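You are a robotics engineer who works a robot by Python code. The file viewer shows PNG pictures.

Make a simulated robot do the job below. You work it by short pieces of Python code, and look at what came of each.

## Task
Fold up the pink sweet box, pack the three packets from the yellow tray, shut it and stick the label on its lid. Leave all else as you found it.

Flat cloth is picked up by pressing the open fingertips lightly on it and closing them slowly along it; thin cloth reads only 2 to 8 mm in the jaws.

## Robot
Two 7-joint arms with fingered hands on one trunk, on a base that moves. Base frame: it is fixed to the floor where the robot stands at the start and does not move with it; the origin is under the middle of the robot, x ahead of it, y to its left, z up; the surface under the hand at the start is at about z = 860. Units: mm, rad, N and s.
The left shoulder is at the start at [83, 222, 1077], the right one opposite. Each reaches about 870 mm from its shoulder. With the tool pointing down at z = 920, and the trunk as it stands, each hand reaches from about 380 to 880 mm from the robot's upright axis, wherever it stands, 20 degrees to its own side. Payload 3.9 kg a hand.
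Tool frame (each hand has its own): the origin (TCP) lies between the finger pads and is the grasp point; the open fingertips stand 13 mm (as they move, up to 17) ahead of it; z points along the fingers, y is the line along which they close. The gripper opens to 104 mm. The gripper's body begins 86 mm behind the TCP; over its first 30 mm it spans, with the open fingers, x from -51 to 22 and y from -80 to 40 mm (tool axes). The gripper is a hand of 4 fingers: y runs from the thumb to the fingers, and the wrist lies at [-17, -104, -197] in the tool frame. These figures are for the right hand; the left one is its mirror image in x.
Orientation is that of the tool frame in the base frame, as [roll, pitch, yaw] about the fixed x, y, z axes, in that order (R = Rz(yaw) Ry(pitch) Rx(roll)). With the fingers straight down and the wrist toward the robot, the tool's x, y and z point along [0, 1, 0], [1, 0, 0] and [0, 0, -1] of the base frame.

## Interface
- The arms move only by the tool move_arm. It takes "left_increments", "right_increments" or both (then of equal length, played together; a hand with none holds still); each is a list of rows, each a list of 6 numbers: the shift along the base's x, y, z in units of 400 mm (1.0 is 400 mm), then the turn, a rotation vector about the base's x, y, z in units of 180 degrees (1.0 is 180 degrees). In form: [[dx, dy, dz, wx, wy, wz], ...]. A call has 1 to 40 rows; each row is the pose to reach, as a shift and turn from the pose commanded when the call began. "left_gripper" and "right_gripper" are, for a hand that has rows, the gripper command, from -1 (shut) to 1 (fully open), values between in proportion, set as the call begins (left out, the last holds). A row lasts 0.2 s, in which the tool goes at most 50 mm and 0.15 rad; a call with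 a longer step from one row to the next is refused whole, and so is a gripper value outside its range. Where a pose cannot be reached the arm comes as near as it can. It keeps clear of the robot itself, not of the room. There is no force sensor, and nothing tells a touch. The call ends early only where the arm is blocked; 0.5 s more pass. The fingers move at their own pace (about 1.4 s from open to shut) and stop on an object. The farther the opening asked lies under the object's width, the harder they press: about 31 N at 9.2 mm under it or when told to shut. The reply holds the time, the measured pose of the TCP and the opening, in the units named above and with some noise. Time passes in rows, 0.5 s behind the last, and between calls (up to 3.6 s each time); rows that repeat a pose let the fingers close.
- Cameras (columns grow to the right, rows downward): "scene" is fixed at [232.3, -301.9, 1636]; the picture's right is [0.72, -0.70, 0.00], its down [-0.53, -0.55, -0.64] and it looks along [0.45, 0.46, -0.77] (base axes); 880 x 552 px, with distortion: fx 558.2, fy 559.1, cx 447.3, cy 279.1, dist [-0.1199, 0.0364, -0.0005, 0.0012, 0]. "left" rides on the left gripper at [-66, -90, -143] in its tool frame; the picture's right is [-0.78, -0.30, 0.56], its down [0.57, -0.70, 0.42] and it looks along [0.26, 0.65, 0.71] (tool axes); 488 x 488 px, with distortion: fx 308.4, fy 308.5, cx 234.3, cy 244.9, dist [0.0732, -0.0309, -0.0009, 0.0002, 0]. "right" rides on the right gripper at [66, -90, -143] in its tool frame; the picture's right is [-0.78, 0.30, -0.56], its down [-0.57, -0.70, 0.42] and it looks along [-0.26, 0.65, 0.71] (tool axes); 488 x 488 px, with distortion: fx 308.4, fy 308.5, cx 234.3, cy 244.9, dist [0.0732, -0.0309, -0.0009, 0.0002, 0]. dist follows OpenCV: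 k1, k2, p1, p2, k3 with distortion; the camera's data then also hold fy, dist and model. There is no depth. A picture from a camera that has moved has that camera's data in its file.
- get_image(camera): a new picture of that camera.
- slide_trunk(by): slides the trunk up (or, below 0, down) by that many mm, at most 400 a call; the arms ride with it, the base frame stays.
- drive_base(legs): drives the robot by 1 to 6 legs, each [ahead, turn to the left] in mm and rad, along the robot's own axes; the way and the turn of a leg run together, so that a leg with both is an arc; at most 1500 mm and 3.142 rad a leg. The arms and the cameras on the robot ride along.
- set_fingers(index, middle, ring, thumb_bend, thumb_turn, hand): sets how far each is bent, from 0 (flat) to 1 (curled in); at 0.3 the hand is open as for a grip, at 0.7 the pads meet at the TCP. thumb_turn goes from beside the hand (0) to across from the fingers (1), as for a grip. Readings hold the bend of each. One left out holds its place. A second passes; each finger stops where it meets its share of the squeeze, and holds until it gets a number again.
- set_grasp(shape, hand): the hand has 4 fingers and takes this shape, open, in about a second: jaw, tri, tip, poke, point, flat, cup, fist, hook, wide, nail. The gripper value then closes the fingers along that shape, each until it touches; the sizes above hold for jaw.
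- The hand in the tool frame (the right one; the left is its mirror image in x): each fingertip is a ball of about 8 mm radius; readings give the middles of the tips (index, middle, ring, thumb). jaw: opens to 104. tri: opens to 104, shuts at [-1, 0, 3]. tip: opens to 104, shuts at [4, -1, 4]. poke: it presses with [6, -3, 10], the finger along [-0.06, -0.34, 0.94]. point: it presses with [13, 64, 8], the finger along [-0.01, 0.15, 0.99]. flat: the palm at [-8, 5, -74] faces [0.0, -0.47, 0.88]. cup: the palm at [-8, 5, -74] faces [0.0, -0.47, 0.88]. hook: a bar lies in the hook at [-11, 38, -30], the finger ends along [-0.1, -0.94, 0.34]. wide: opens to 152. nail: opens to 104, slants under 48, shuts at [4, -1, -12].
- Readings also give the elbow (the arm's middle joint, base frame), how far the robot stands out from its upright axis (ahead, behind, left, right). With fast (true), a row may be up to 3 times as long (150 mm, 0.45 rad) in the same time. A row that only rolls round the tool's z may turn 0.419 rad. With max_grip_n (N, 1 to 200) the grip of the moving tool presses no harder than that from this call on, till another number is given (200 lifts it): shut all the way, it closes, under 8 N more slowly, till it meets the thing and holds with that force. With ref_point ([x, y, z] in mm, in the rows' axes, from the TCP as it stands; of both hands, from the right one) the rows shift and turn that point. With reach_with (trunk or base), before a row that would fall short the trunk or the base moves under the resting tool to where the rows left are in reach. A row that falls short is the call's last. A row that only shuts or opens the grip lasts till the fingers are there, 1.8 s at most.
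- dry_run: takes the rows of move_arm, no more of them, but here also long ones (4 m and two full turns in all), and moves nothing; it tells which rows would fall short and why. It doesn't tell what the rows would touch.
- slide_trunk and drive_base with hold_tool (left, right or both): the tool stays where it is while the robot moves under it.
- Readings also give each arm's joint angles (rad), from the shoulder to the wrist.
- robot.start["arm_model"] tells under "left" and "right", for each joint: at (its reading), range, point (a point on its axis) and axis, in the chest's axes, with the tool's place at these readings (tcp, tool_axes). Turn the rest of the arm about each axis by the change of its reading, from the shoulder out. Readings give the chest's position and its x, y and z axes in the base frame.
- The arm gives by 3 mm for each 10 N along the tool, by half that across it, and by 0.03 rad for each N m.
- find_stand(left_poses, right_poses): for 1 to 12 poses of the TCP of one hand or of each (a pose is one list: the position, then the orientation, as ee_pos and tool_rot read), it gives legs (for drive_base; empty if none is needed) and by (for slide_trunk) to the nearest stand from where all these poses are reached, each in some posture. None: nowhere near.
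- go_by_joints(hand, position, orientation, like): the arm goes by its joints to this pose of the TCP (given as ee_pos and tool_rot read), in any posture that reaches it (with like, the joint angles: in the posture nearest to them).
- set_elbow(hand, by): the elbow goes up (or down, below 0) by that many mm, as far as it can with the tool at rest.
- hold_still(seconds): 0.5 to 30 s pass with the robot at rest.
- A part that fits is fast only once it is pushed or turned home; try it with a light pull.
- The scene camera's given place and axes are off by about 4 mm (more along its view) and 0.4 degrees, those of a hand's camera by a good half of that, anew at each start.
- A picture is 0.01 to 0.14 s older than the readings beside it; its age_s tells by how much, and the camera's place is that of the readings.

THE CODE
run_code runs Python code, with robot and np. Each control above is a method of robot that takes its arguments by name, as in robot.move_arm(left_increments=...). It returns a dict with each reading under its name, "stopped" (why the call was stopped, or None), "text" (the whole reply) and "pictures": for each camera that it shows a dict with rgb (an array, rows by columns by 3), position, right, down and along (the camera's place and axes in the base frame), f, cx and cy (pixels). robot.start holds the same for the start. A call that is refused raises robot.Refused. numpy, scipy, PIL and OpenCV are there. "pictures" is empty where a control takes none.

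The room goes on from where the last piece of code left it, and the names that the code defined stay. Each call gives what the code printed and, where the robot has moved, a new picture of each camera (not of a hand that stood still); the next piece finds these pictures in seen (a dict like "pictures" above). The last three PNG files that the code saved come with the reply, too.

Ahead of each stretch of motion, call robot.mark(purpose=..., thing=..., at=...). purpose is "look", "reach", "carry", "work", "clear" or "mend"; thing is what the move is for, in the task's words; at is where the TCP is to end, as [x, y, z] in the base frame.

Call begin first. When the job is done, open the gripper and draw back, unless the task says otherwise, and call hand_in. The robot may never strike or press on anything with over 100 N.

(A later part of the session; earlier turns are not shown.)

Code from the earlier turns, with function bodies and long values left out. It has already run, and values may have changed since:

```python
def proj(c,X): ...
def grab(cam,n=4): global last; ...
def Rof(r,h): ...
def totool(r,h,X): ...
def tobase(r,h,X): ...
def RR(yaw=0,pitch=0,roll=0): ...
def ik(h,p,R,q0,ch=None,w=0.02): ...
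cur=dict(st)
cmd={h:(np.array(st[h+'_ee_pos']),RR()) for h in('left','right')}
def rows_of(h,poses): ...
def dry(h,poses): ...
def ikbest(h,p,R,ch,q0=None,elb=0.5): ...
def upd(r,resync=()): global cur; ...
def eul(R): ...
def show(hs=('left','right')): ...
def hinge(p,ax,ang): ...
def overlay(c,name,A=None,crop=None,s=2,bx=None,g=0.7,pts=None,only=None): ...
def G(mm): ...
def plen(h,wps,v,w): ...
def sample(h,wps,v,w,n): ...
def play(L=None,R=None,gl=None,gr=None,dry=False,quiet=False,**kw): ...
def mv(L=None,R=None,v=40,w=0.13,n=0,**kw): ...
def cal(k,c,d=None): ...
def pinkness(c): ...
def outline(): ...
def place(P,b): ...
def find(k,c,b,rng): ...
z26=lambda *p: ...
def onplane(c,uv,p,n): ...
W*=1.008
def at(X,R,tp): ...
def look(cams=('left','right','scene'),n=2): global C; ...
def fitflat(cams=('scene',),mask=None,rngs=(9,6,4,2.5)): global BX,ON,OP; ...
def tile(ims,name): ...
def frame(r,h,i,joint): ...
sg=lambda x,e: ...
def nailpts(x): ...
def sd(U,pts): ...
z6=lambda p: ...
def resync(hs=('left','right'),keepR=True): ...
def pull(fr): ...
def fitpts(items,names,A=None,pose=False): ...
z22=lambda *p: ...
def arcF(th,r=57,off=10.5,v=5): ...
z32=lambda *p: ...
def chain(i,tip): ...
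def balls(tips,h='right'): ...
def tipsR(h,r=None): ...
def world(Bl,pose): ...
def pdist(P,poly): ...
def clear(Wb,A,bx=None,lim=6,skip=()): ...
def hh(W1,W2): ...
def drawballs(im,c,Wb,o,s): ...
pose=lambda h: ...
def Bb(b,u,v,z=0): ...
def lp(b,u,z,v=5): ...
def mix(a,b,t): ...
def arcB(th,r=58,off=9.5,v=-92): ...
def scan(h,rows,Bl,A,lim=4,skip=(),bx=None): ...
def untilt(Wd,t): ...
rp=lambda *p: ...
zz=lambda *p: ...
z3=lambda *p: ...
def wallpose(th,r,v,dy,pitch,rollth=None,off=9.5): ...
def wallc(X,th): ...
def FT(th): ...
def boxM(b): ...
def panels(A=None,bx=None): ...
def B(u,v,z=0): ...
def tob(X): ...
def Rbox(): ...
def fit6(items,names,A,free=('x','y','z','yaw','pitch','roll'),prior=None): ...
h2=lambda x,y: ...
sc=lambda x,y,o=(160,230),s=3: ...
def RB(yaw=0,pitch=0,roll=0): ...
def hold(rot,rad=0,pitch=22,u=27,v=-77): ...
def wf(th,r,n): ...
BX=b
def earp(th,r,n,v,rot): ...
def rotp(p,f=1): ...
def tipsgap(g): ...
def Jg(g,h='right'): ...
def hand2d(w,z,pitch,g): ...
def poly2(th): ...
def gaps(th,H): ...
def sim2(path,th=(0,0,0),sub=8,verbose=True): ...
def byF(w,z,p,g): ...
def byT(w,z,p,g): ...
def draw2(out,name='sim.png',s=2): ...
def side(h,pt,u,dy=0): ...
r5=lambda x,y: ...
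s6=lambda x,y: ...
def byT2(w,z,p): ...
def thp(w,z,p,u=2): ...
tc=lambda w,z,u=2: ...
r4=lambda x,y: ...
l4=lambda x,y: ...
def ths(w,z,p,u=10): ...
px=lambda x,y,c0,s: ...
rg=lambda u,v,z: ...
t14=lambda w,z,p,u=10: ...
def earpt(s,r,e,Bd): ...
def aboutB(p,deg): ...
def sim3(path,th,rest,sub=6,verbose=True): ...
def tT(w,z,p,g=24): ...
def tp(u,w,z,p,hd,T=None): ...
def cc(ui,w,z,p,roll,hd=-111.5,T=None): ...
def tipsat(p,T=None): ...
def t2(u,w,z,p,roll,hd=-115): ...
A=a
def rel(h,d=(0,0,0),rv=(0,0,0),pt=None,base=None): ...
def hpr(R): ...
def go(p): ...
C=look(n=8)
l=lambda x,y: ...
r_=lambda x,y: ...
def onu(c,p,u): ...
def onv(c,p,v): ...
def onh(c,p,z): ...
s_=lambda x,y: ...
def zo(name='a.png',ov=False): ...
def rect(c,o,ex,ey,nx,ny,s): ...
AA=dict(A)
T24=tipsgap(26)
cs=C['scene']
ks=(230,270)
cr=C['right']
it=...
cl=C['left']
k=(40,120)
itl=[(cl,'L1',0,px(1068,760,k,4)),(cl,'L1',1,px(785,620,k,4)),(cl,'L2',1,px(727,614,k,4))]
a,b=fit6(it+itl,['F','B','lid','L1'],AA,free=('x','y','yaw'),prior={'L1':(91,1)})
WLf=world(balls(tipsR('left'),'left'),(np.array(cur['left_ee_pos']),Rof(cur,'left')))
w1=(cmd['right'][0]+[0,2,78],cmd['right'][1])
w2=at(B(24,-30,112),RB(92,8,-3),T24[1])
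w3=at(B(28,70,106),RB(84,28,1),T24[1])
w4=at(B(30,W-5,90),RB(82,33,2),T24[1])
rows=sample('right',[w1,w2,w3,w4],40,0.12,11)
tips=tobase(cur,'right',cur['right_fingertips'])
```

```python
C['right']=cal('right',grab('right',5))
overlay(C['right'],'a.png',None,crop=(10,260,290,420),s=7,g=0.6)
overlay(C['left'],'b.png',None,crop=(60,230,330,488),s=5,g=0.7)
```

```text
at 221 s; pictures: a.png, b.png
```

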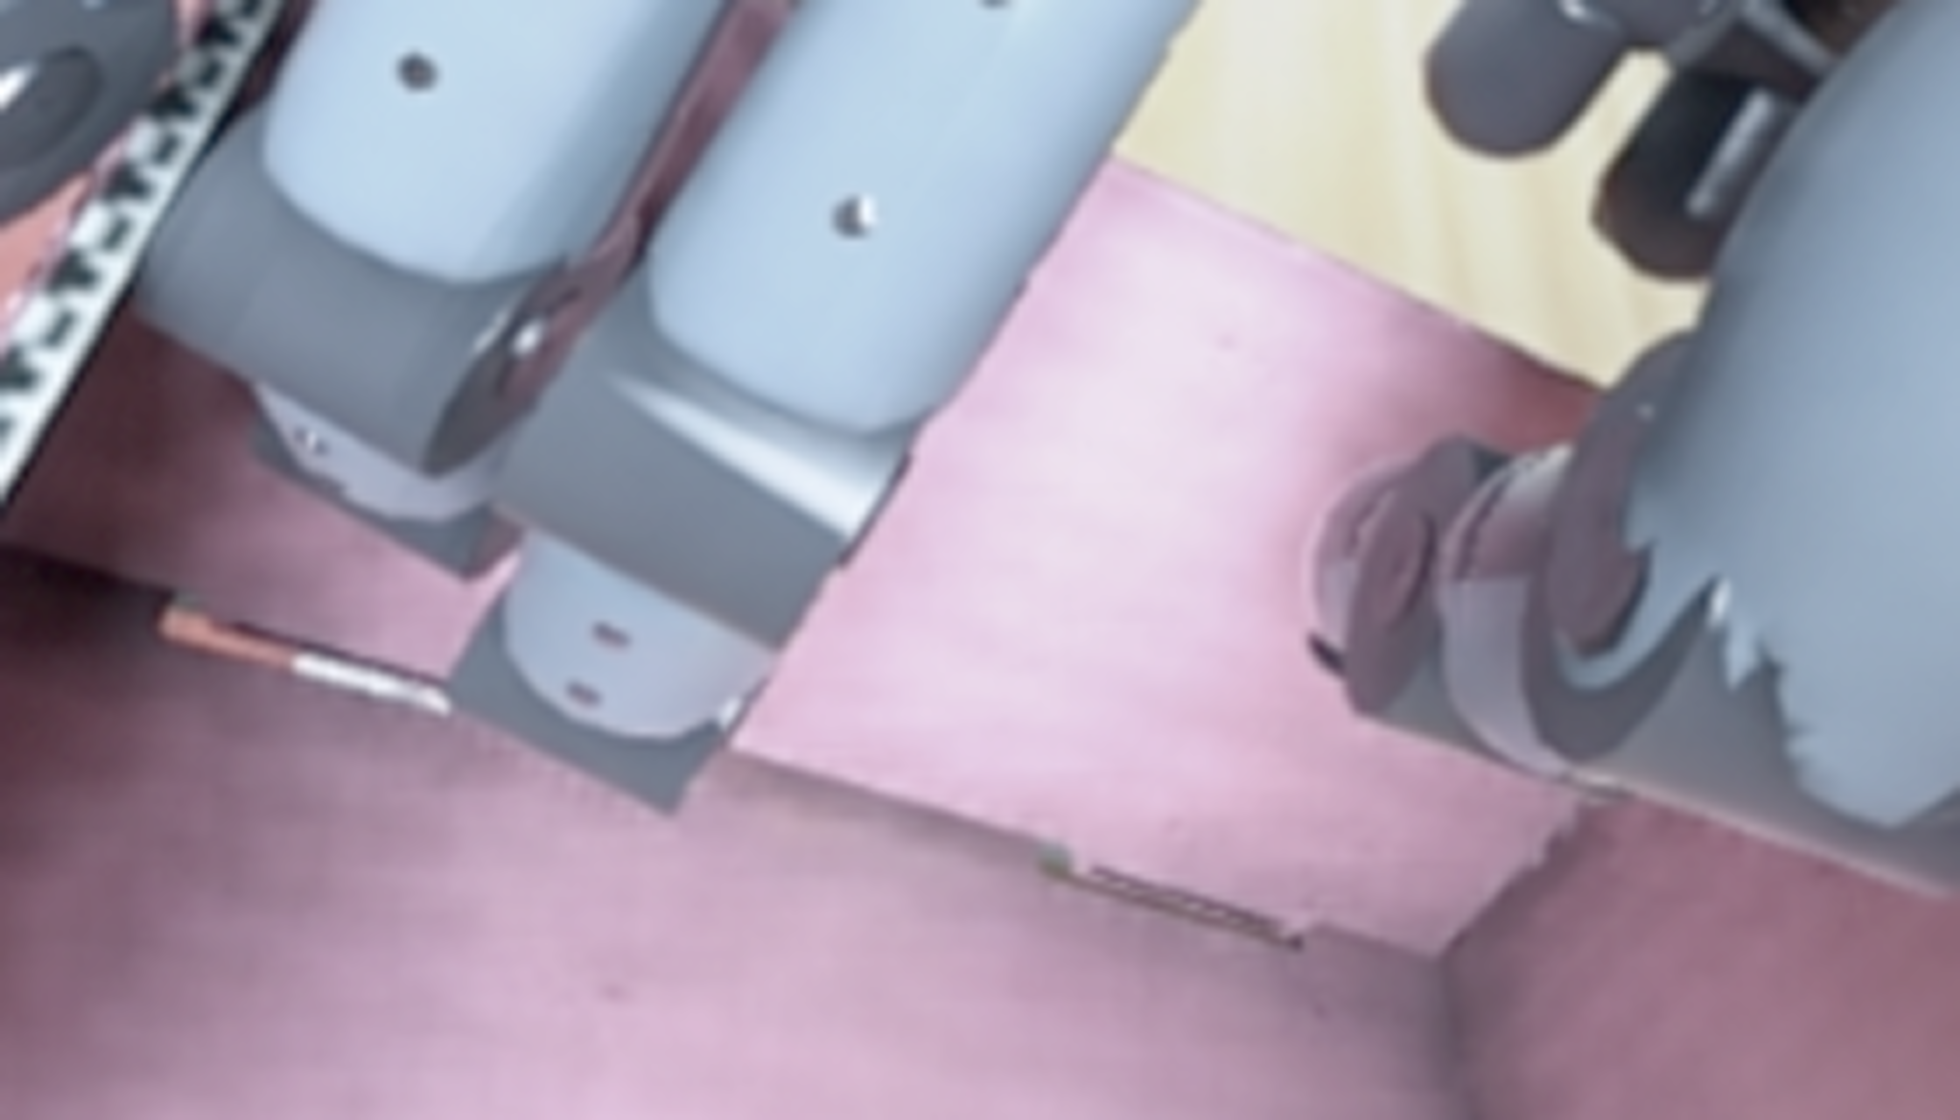

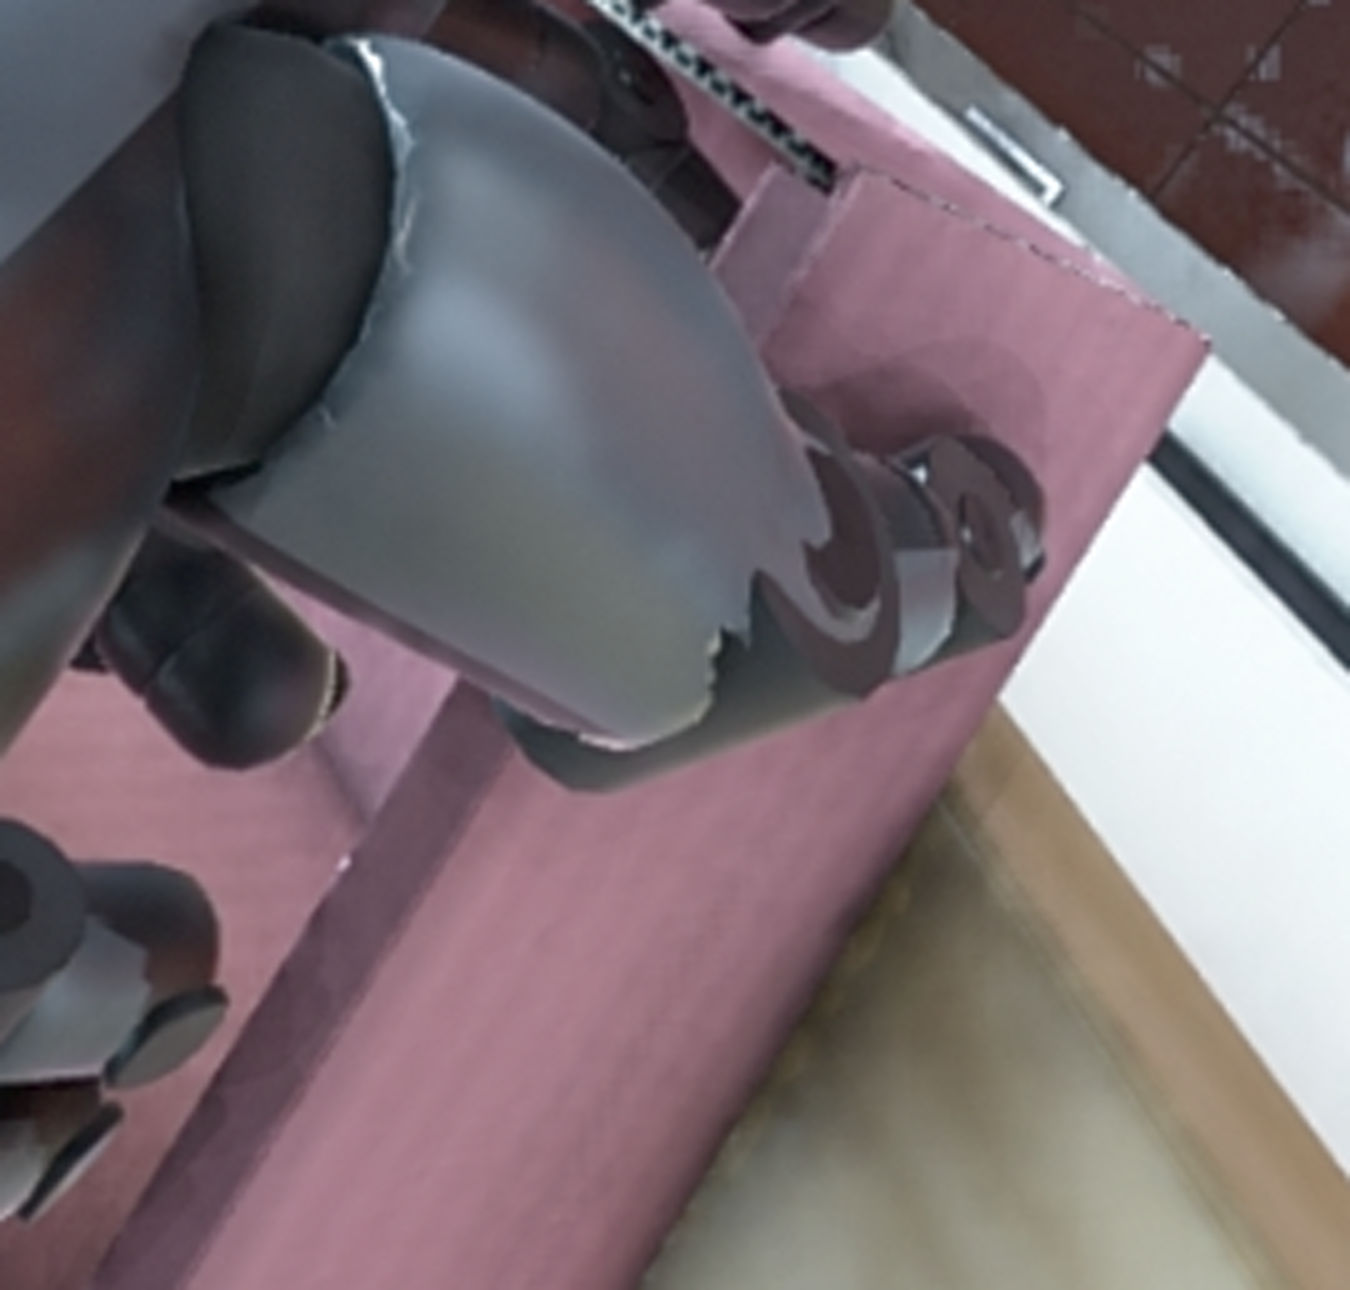

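```python
cl=C['left'];k=(60,230);cr=C['right'];kr=(10,260);cs=C['scene'];ks=(230,270)
it=[(cl,'L1',0,px(1208,345,k,5)),(cl,'L1',1,px(852,168,k,5)),(cl,'L2',1,px(778,165,k,5)),(cr,'L3',2,px(1440,955,kr,7)),
    (cs,'DL',5,px(246,94,ks,4)),(cs,'DR',5,px(1016,665,ks,4)),(cs,'DR',4,px(1000,757,ks,4)),(cs,'B',3,px(853,755,ks,4)),(cs,'F',8,px(535,1114,ks,4))]
a,b=fit6(it,['F','B','lid','L1','L3'],A,free=('x','y','z','yaw','pitch','roll'),prior={'L1':(91,1)})
a,b=fit6(it,['F','B','lid','L1','L3'],A,free=('x','y','yaw'),prior={'L1':(91,1)})
BX.update(b);A.update(a)
print((tob(tips)-[0,W,0]).round(1))
# ridge by two cameras
for pl in [(778,165),(470,670),(345,860),(100,1270)]: print('L',onh(cl,px(*pl,k,5),73.3).round(1))
for pr in [(1115,155),(1600,385)]: print('R',onh(cr,px(*pr,kr,7),73.3).round(1))
```

```text
{'F': 89.2, 'B': 89.1, 'lid': -5.2, 'L1': 91.2, 'L3': 122.4} {'x': 336.6, 'y': 8.0, 'z': 859.9, 'yaw': 6.6, 'pitch': -0.0, 'roll': 0.2} res [0.5 0.6 0.4 0.3 1.  0.6 1.4 0.8 0.9]
{'F': 90.9, 'B': 87.7, 'lid': -3.5, 'L1': 90.1, 'L3': 121.2} {'x': 335.2, 'y': 7.9, 'z': 862.4, 'yaw': 6.2, 'pitch': 0.0, 'roll': 0.0} res [1.5 0.4 0.7 2.1 1.6 1.1 1.8 1.1 0.4]
[[ 10.9  -0.4  92.4]
 [ 31.5  -4.5  92. ]
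 [ 50.5 -11.1  93.7]
 [ 12.  -37.7  70.1]]
L [-71.1 110.9  73.3]
L [-14.2 110.9  73.3]
L [  8.1 109.9  73.3]
L [ 53.8 110.6  73.3]
R [-15.9 106.8  73.3]
R [ 35.9 106.6  73.3]
at 221 s; pictures: none, as the robot has not moved
```

```python
p0=cmd['right']
rows=[rel('right',(0,-1.5,-z),base=p0) for z in (7,13,18,22)]
robot.mark(purpose='work',thing='pink sweet box: press left tabs into their slots',at=[float(x) for x in rows[-1][0].round()])
play(R=rows)
show(['left'])
look(n=3)
tips=tobase(cur,'right',cur['right_fingertips']);print((tob(tips)-[0,W,0]).round(1))
overlay(C['right'],'a.png',None,crop=(10,240,290,400),s=7,g=0.6)
overlay(C['left'],'b.png',None,crop=(60,230,330,488),s=5,g=0.7)
```

```text
t 222.2 stopped None chest [-177.1, -0.7, 1221.8]
right [341.1, 99.1, 932.6] err [ 0.  -1.1  9.4] [ 0.018 -0.009 -0.008] gap 26.8 jaw q [0.59, 0.48, -0.74, 1.38, -1.24, 0.83, 1.86]
    tips [[9.4, 21.1, 4.0], [-11.2, 23.4, 3.3], [-31.5, 20.6, 0.4], [-0.1, -21.4, 2.6]] bend [0.6, 0.59, 0.6, 0.61, 1.0]
    base [[334.0, 119.6, 941.4], [354.7, 119.1, 942.7], [374.5, 113.1, 942.9], [339.2, 82.9, 918.5]]
t 222.2 stopped None chest [-177.1, -0.7, 1221.8]
left [270.4, 109.8, 899.2] err [ 2.9 -0.5 -2.2] [0.006 0.01  0.007] gap 60.4 fingers q [0.54, 1.03, -0.71, 2.12, 1.58, -1.22, -0.99]
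    tips [[-11.9, 56.1, 3.2], [11.6, 0.1, -0.3], [31.1, 16.1, -1.0], [-2.9, -16.1, 2.1]] bend [0.32, 0.73, 0.65, 0.61, 1.0]
    base [[242.1, 60.1, 893.6], [281.3, 106.1, 900.8], [294.6, 84.9, 903.3], [272.9, 126.0, 897.1]]
[[ 10.8  -4.2  79. ]
 [ 31.3  -7.   80.3]
 [ 50.4 -15.1  80.5]
 [ 12.1 -41.2  56.1]]
at 222 s; pictures: scene, right, a.png, b.png
```

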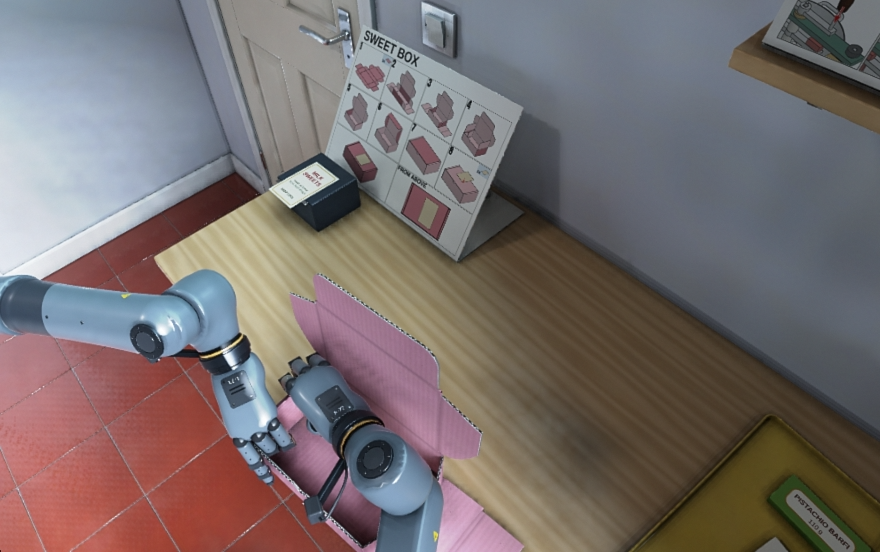

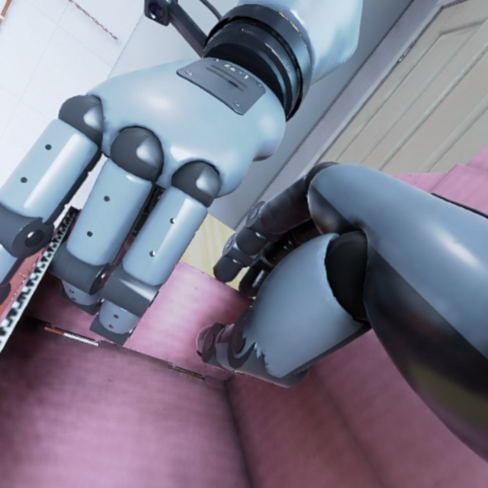

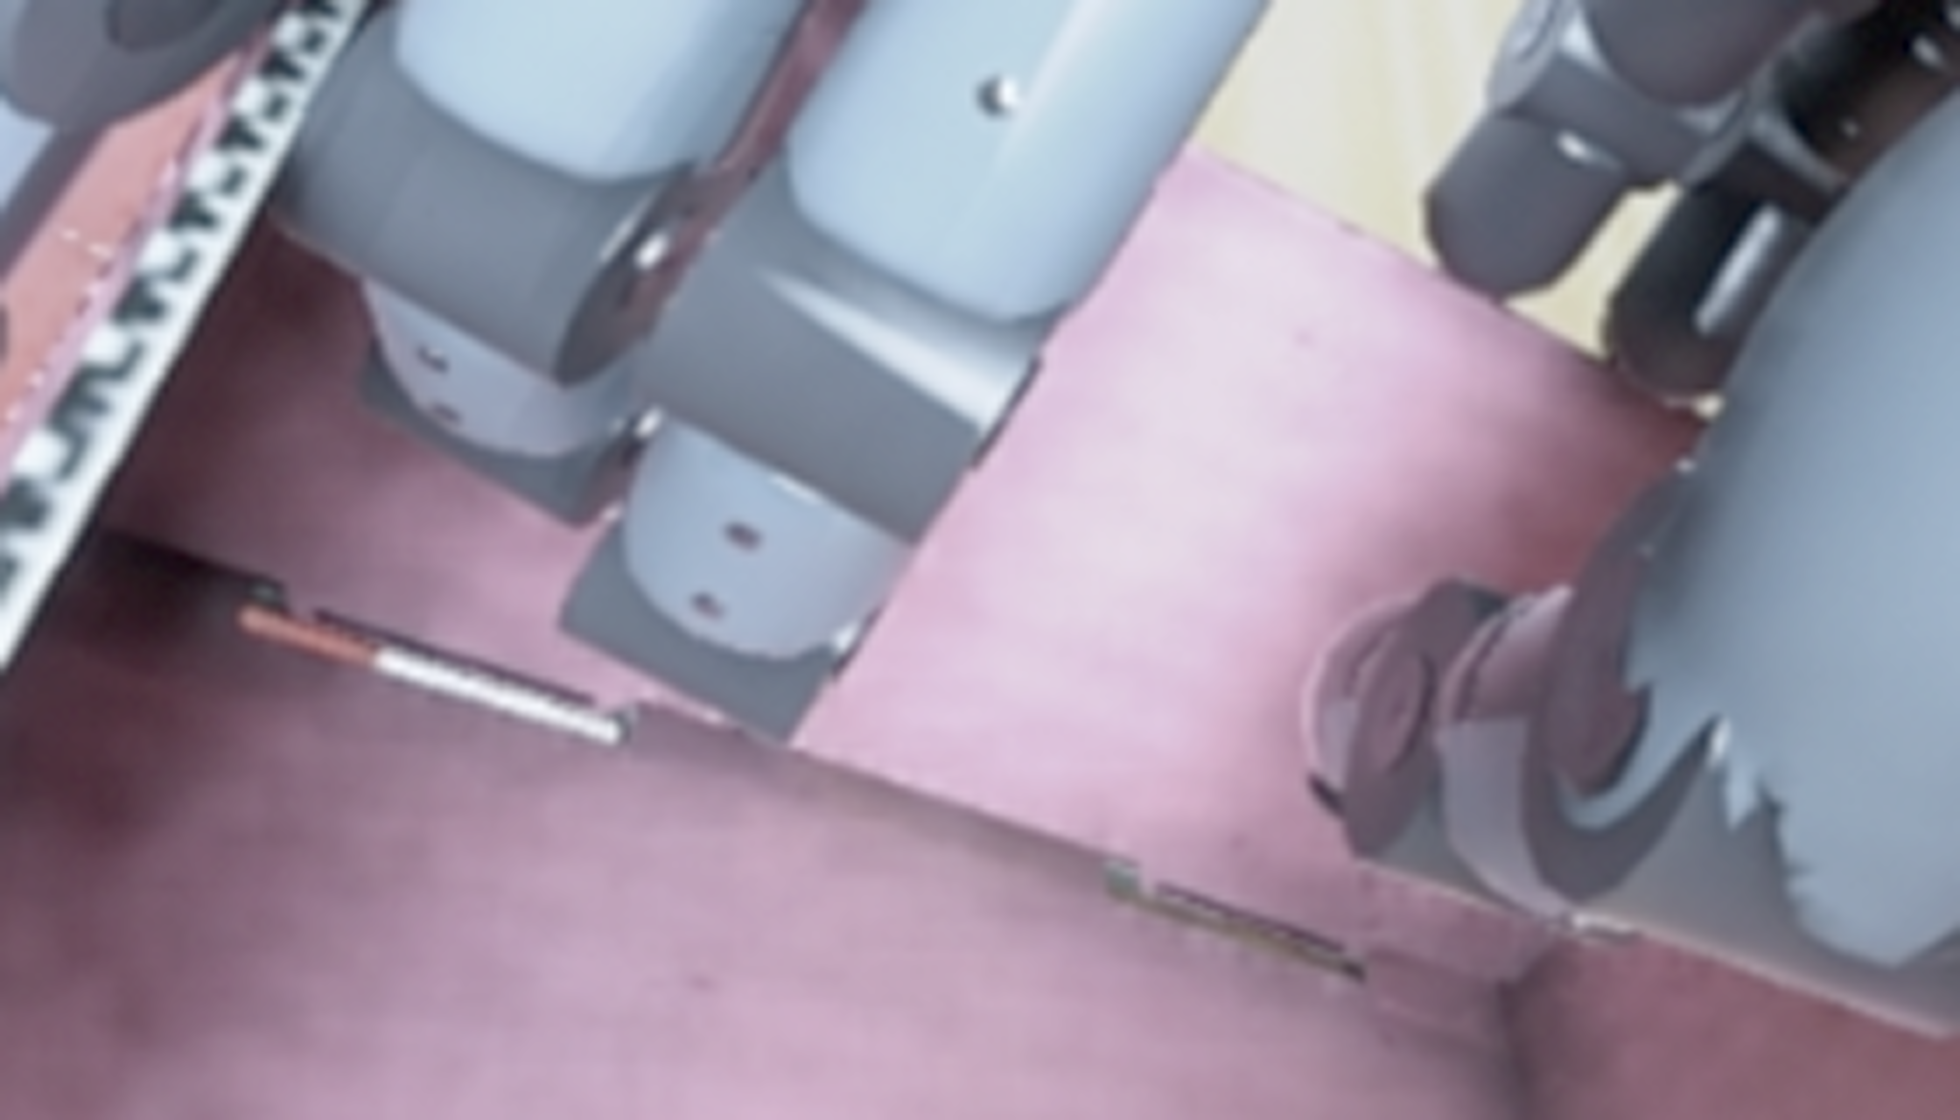

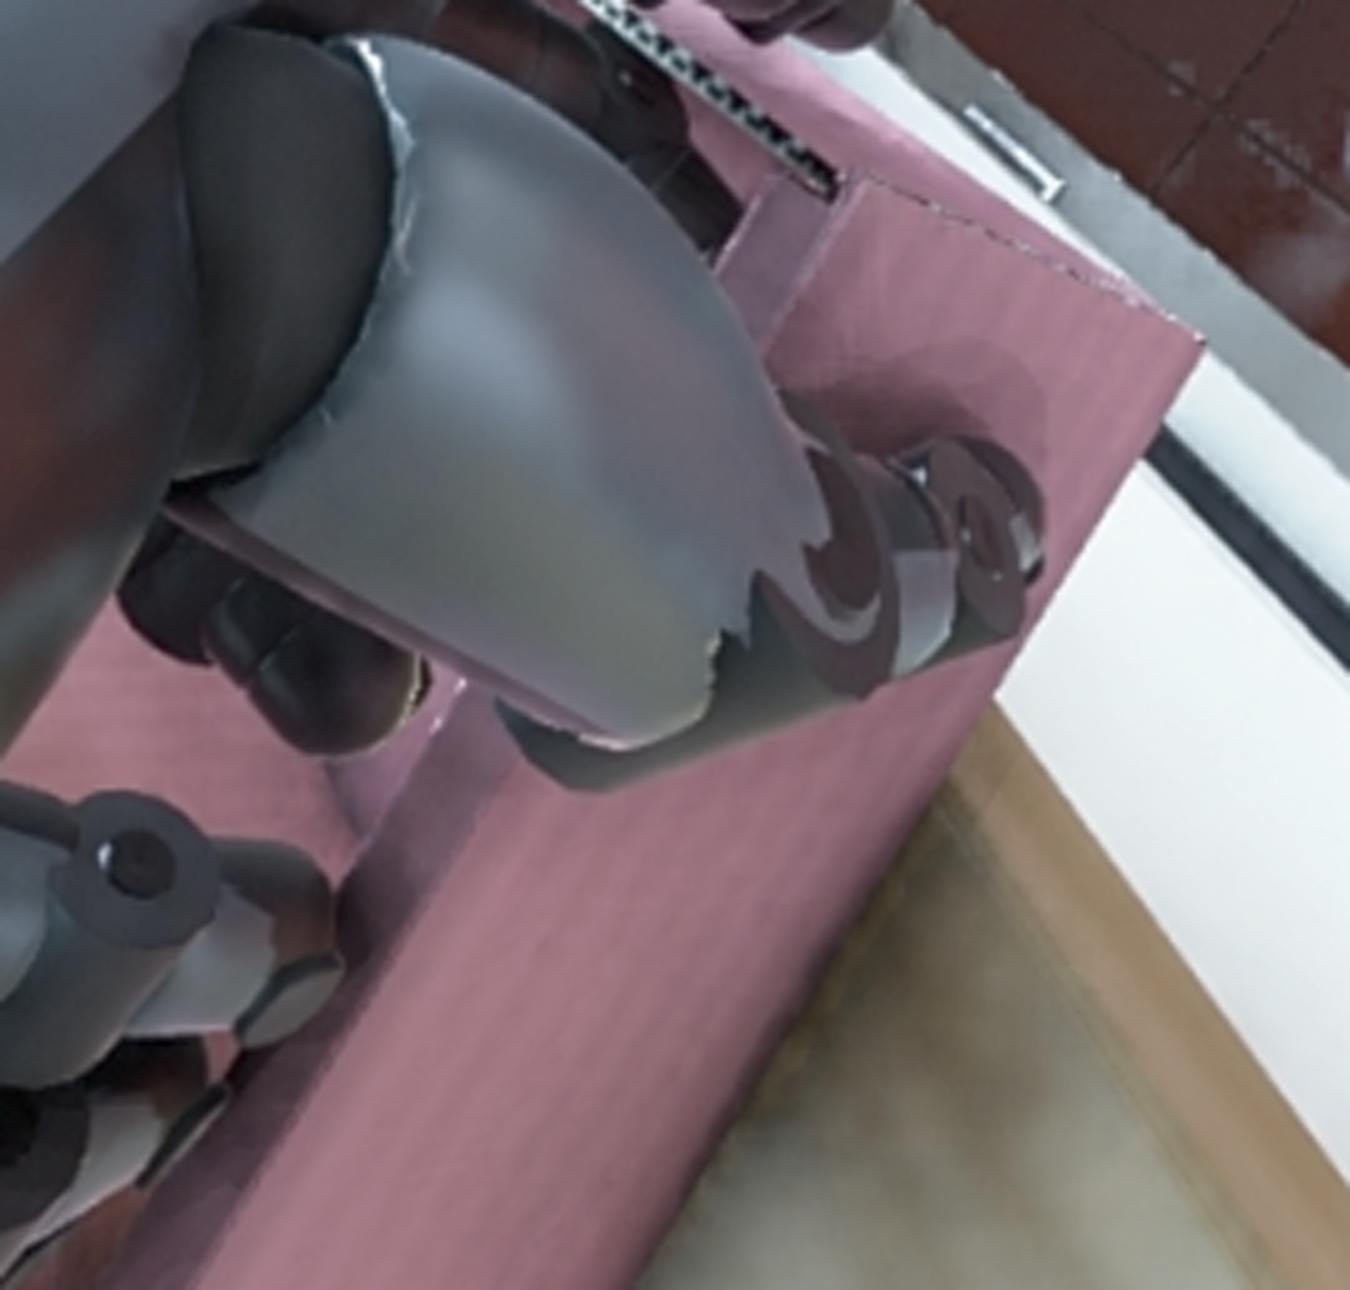

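```python
r=robot.set_fingers(thumb_bend=0.54,hand='left');upd(r)
r=robot.hold_still(seconds=0.5);upd(r);show()
look(n=3)
tips=tobase(cur,'right',cur['right_fingertips']);print((tob(tips)-[0,W,0]).round(1))
overlay(C['right'],'a.png',None,crop=(10,240,290,400),s=7,g=0.6)
overlay(C['left'],'b.png',None,crop=(60,230,330,488),s=5,g=0.7)
```

```text
t 224.1 stopped None chest [-179.0, 0.7, 1222.3]
left [269.9, 109.2, 898.4] err [ 2.4 -1.1 -3. ] [0.006 0.01  0.006] gap 61.8 fingers q [0.54, 1.03, -0.71, 2.12, 1.58, -1.22, -0.99]
    tips [[-11.8, 57.0, 2.9], [10.7, -1.4, 0.1], [31.1, 16.1, -1.0], [-2.6, -19.3, 1.0]] bend [0.32, 0.73, 0.65, 0.58, 1.0]
    base [[241.3, 58.7, 893.1], [280.4, 107.2, 899.5], [294.1, 84.2, 902.5], [273.6, 128.3, 897.5]]
right [340.9, 101.7, 932.3] err [-0.2  1.5  9.1] [ 0.019 -0.01  -0.   ] gap 25.7 jaw q [0.59, 0.48, -0.74, 1.38, -1.24, 0.83, 1.85]
    tips [[9.4, 21.1, 4.0], [-11.0, 20.6, 4.0], [-31.5, 20.6, 0.4], [-0.1, -21.4, 2.6]] bend [0.6, 0.6, 0.6, 0.61, 1.0]
    base [[333.6, 122.2, 941.1], [353.9, 119.9, 940.2], [374.2, 116.0, 942.7], [339.1, 85.5, 918.1]]
[[ 10.7  -1.6  78.7]
 [ 30.6  -6.1  77.9]
 [ 50.4 -12.2  80.3]
 [ 12.3 -38.7  55.8]]
at 224 s; pictures: scene, a.png, b.png
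```

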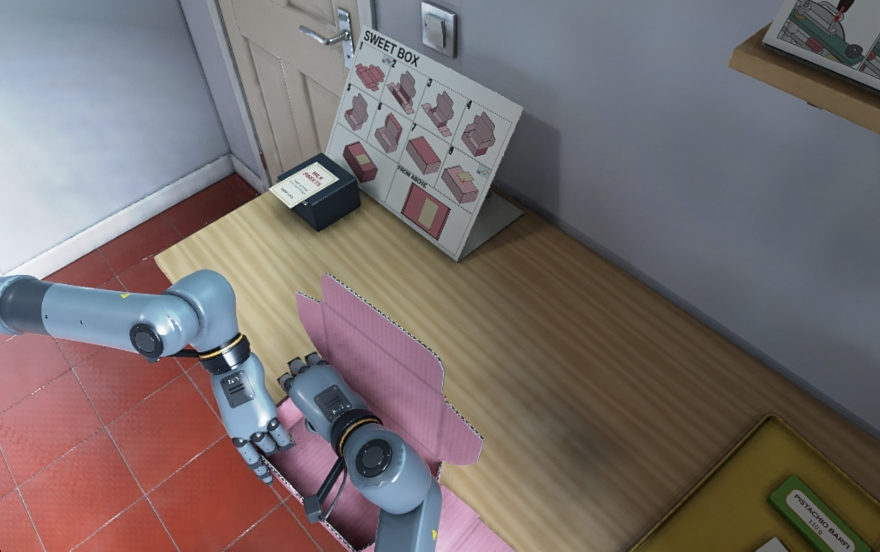

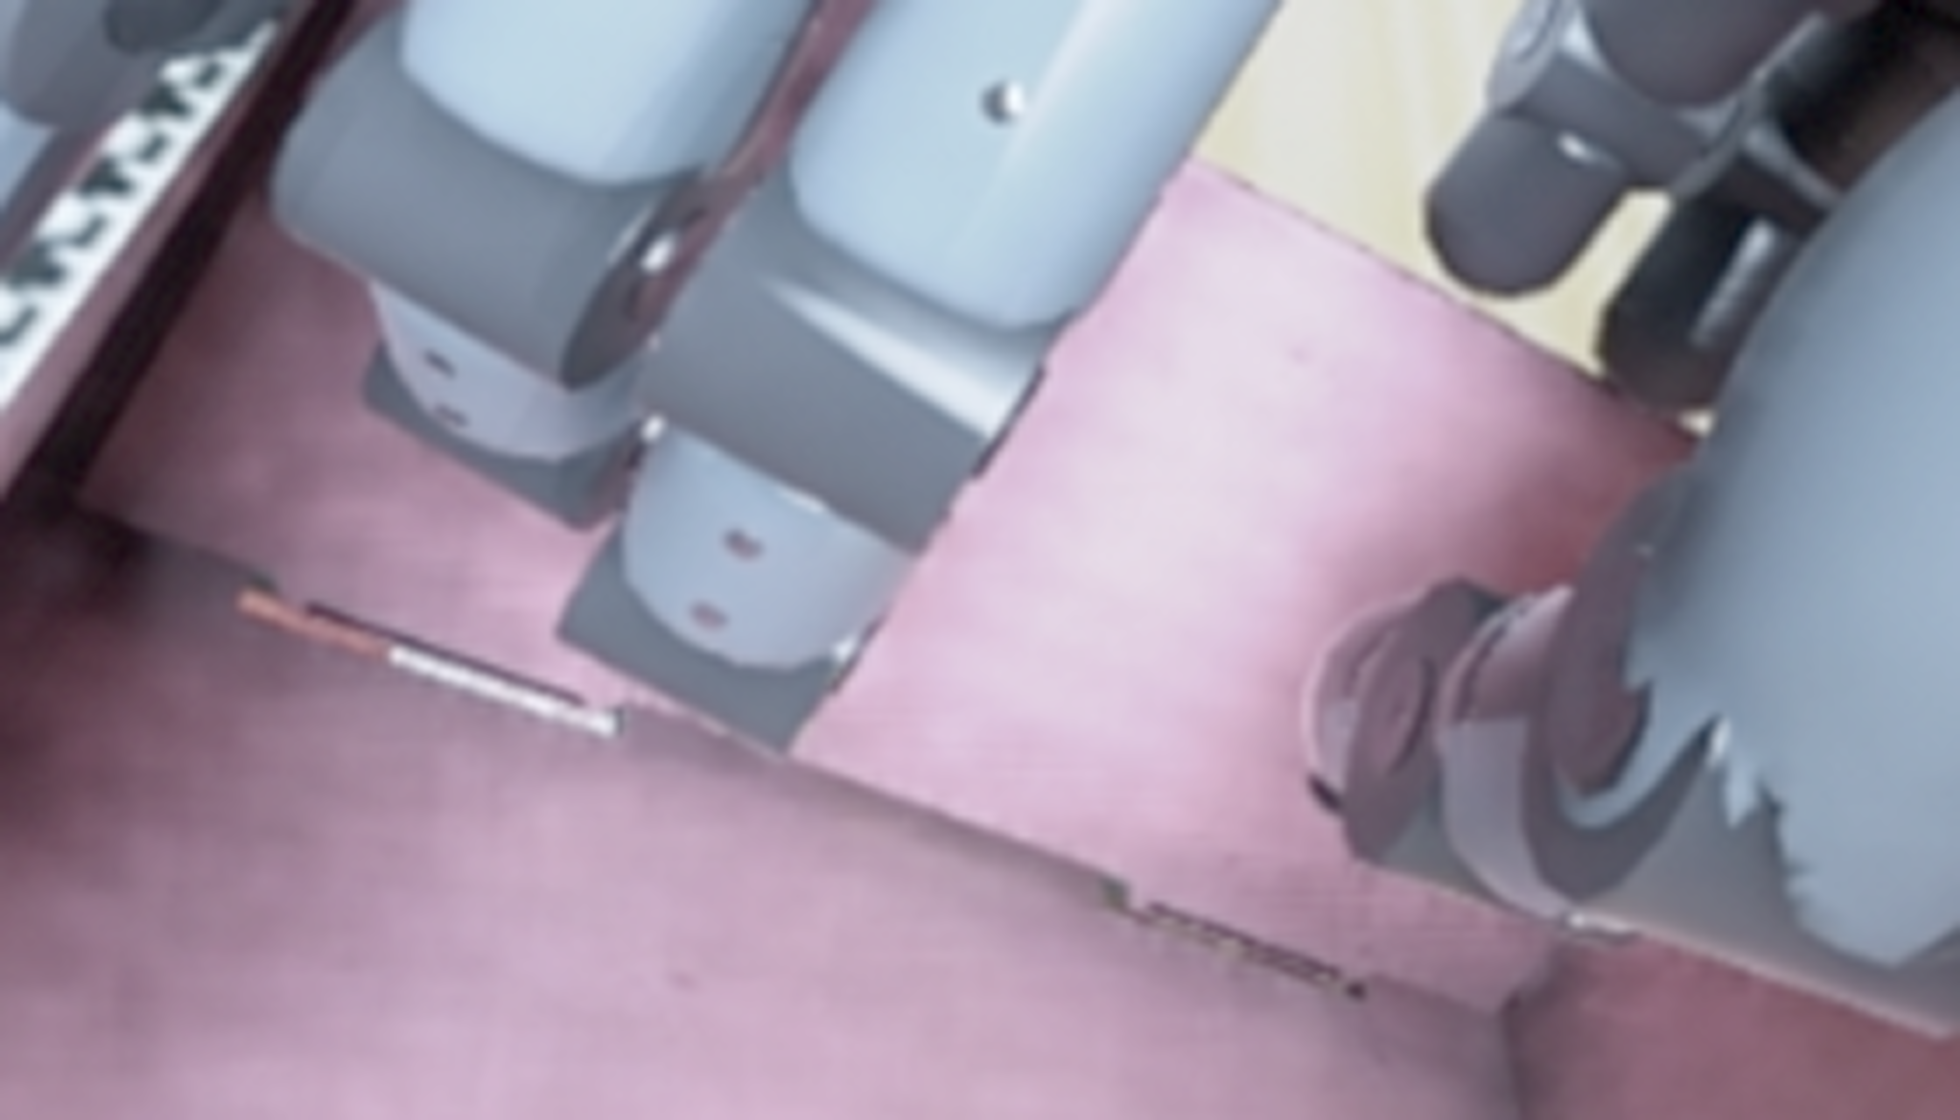

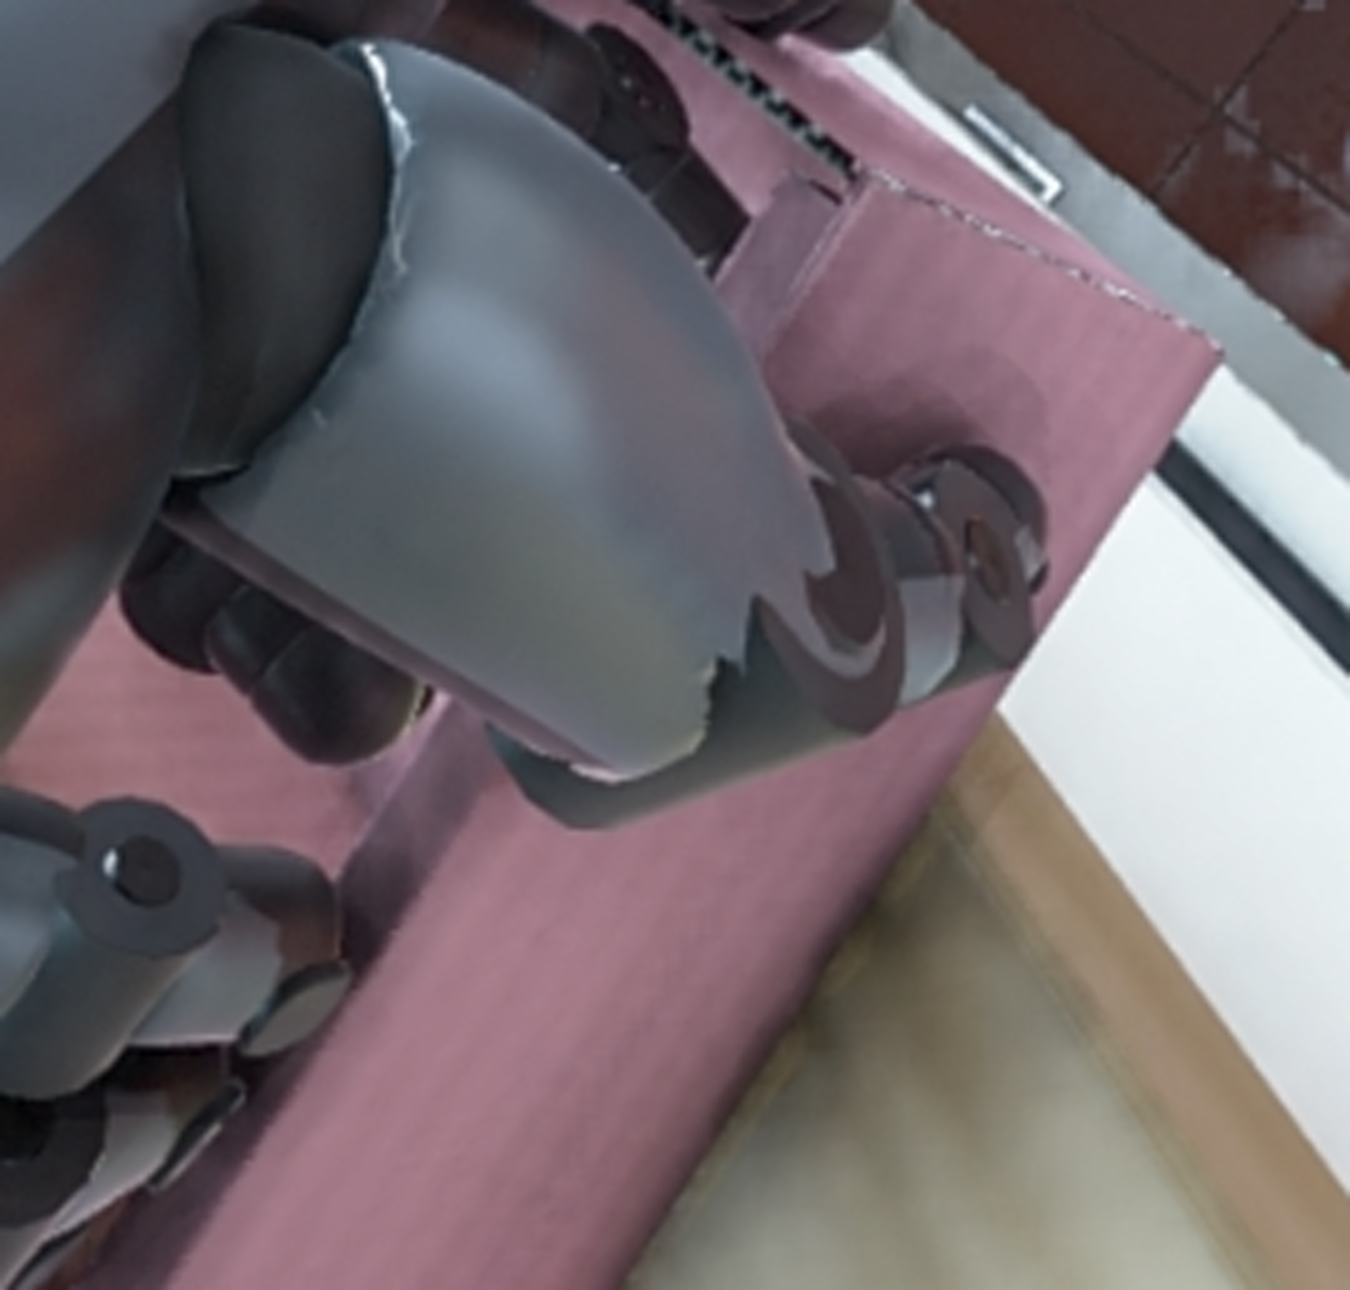

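```python
C['right']=cal('right',grab('right',8));cr=C['right'];kr=(10,240)
print(tob(cr['position']))
for nm,p in dict(near1=(240,605),near2=(612,737),nearb1=(1103,903),nearb2=(1362,997)).items(): print(nm,onh(cr,px(*p,kr,7),1).round(1))
for nm,p in dict(cap=(446,653),capb=(1240,941),edge=(640,704),edgeb=(1050,859),edgec=(1400,978)).items(): print(nm,onh(cr,px(*p,kr,7),1).round(1))
ims=[overlay(cr,None,None,crop=(35,305,115,360),s=12,g=0.7),overlay(cr,None,None,crop=(155,350,235,405),s=12,g=0.8)]
tile(ims,'a.png')
cl=C['left'];k=(60,230)
it=[(cl,'L1',0,px(1220,352,k,5)),(cl,'L1',1,px(866,170,k,5)),(cr,'L3',2,px(1505,1010,kr,7)),(cr,'L3',1,px(78,503,kr,7))]
a,b=fit6(it,['L1','L3','L2'],A,free=('x','y','yaw'),prior={'L1':(91,1),'L2':(75,10)})
ims=[]
for l2 in (60,75,90):
    aa=dict(a);aa['L2']=l2;aa['L3']=180-l2
    ims.append(overlay(cl,None,aa,crop=(195,250,250,305),s=11,bx=b,only=['L1','L2']))
tile(ims,'b.png')
```

```text
[[-75.7 -45.1 140.1]]
near1 [-56.9 109.6   1. ]
near2 [-26.6 108.4   1. ]
nearb1 [ 21.9 108.1   1. ]
nearb2 [ 52.5 107.4   1. ]
cap [-41.3 111.6   1. ]
capb [ 37.8 109.2   1. ]
edge [-24.9 113.1   1. ]
edgeb [ 16.2 111.3   1. ]
edgec [ 58.2 111.6   1. ]
{'L1': 90.8, 'L3': 113.4, 'L2': 63.5} {'x': 331.1, 'y': 9.8, 'z': 862.4, 'yaw': 5.1, 'pitch': 0.0, 'roll': 0.0} res [0.9 1.5 0.9 0.2]
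at 224 s; pictures: a.png, b.png
```

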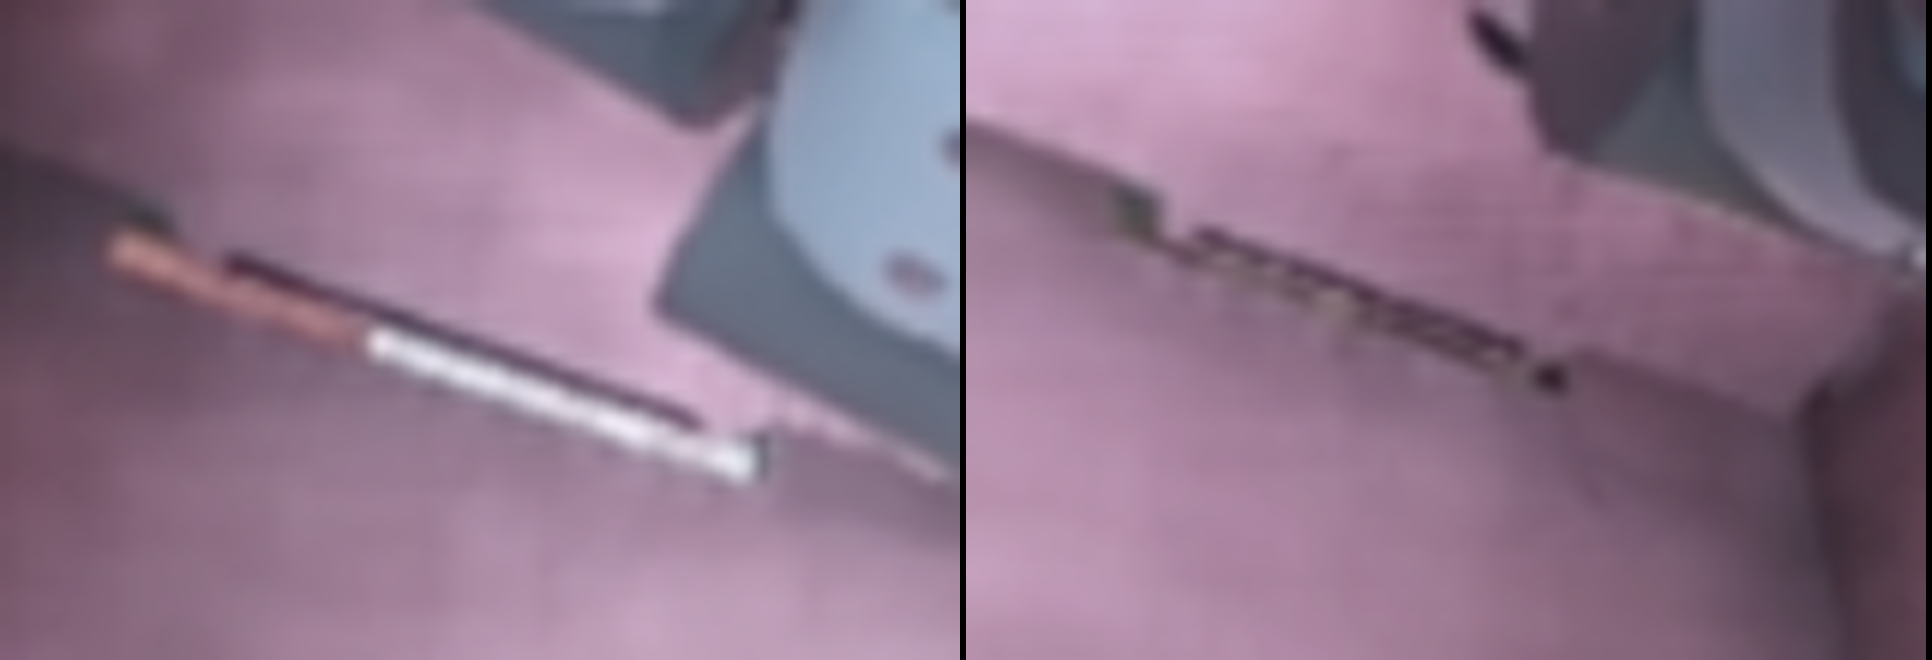

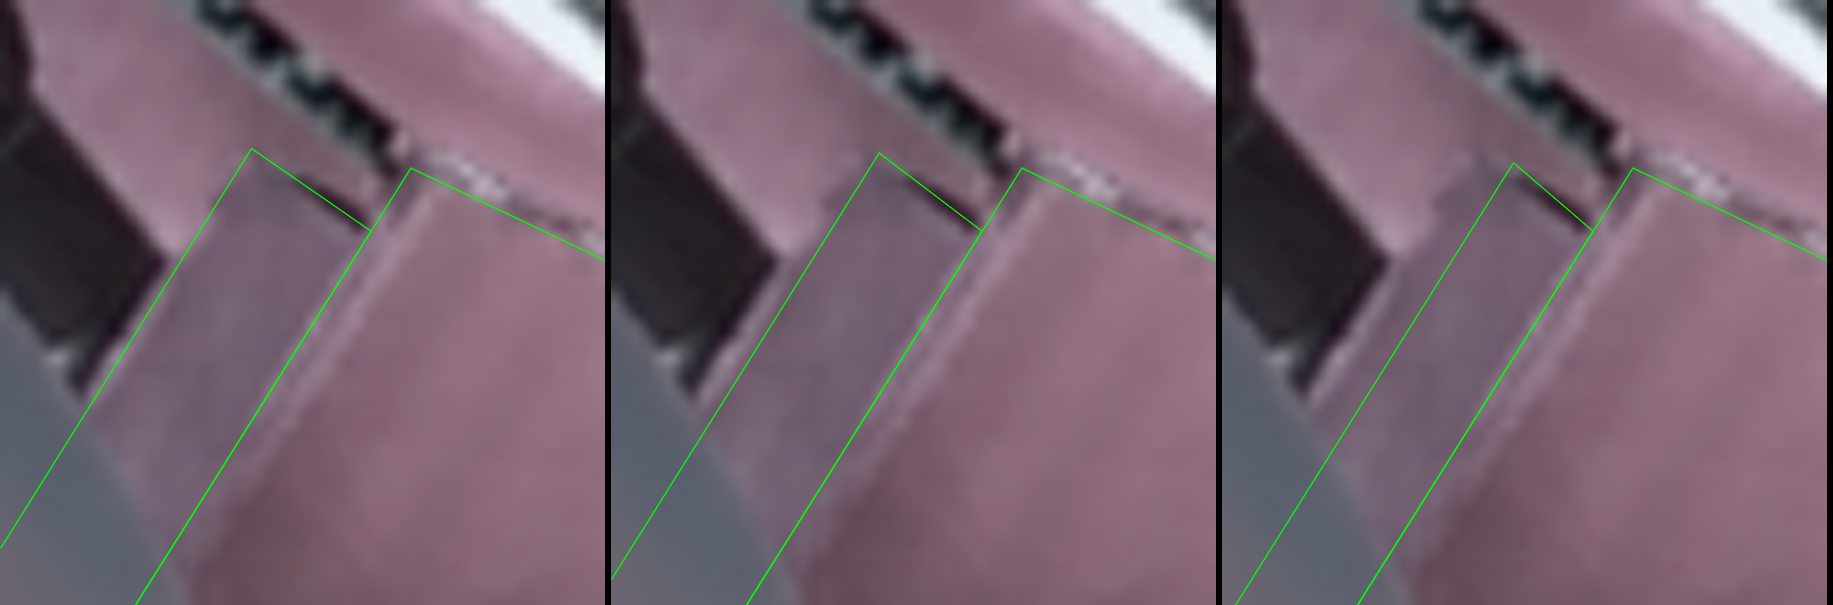

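```python
BX.update(b);A.update(a);A.update(F=86,B=85)
prevR=C['right'];prevL=C['left']
play(R=[rel('right',(0,-0.5,-4)),rel('right',(0,-1,-9))])
look(n=5)
tips=tobase(cur,'right',cur['right_fingertips']);print((tob(tips)-[0,W,0]).round(1))
def zs():
    cr=C['right'];c1=proj(cr,B(-39,108,1))[0].round().astype(int);c2=proj(cr,B(39,108,1))[0].round().astype(int)
    tile([overlay(cr,None,None,crop=(max(0,c[0]-40),c[1]-28,max(0,c[0]-40)+80,c[1]+28),s=12,g=0.7) for c in (c1,c2)],'a.png')
zs()
tile([overlay(c,None,None,crop=(185,240,260,315),s=11) for c in (prevL,C['left'])],'b.png')
```

```text
t 224.9 stopped None chest [-179.8, -0.6, 1221.3]
right [340.9, 100.2, 929.4] err [-0.3  1.  15.2] [ 0.03  -0.021 -0.002] gap 26.7 jaw q [0.57, 0.47, -0.74, 1.37, -1.23, 0.83, 1.82]
    tips [[9.4, 21.1, 4.0], [-10.8, 23.2, 3.9], [-31.5, 20.6, 0.4], [-0.1, -21.4, 2.6]] bend [0.59, 0.58, 0.6, 0.61, 1.0]
    base [[333.5, 120.6, 938.3], [353.8, 120.4, 939.3], [374.1, 114.3, 940.3], [339.3, 84.2, 915.0]]
[[ 12.3  -5.3  75.9]
 [ 32.5  -7.3  76.9]
 [ 52.1 -15.1  77.9]
 [ 14.7 -42.   52.7]]
at 226 s; pictures: scene, a.png, b.png
```

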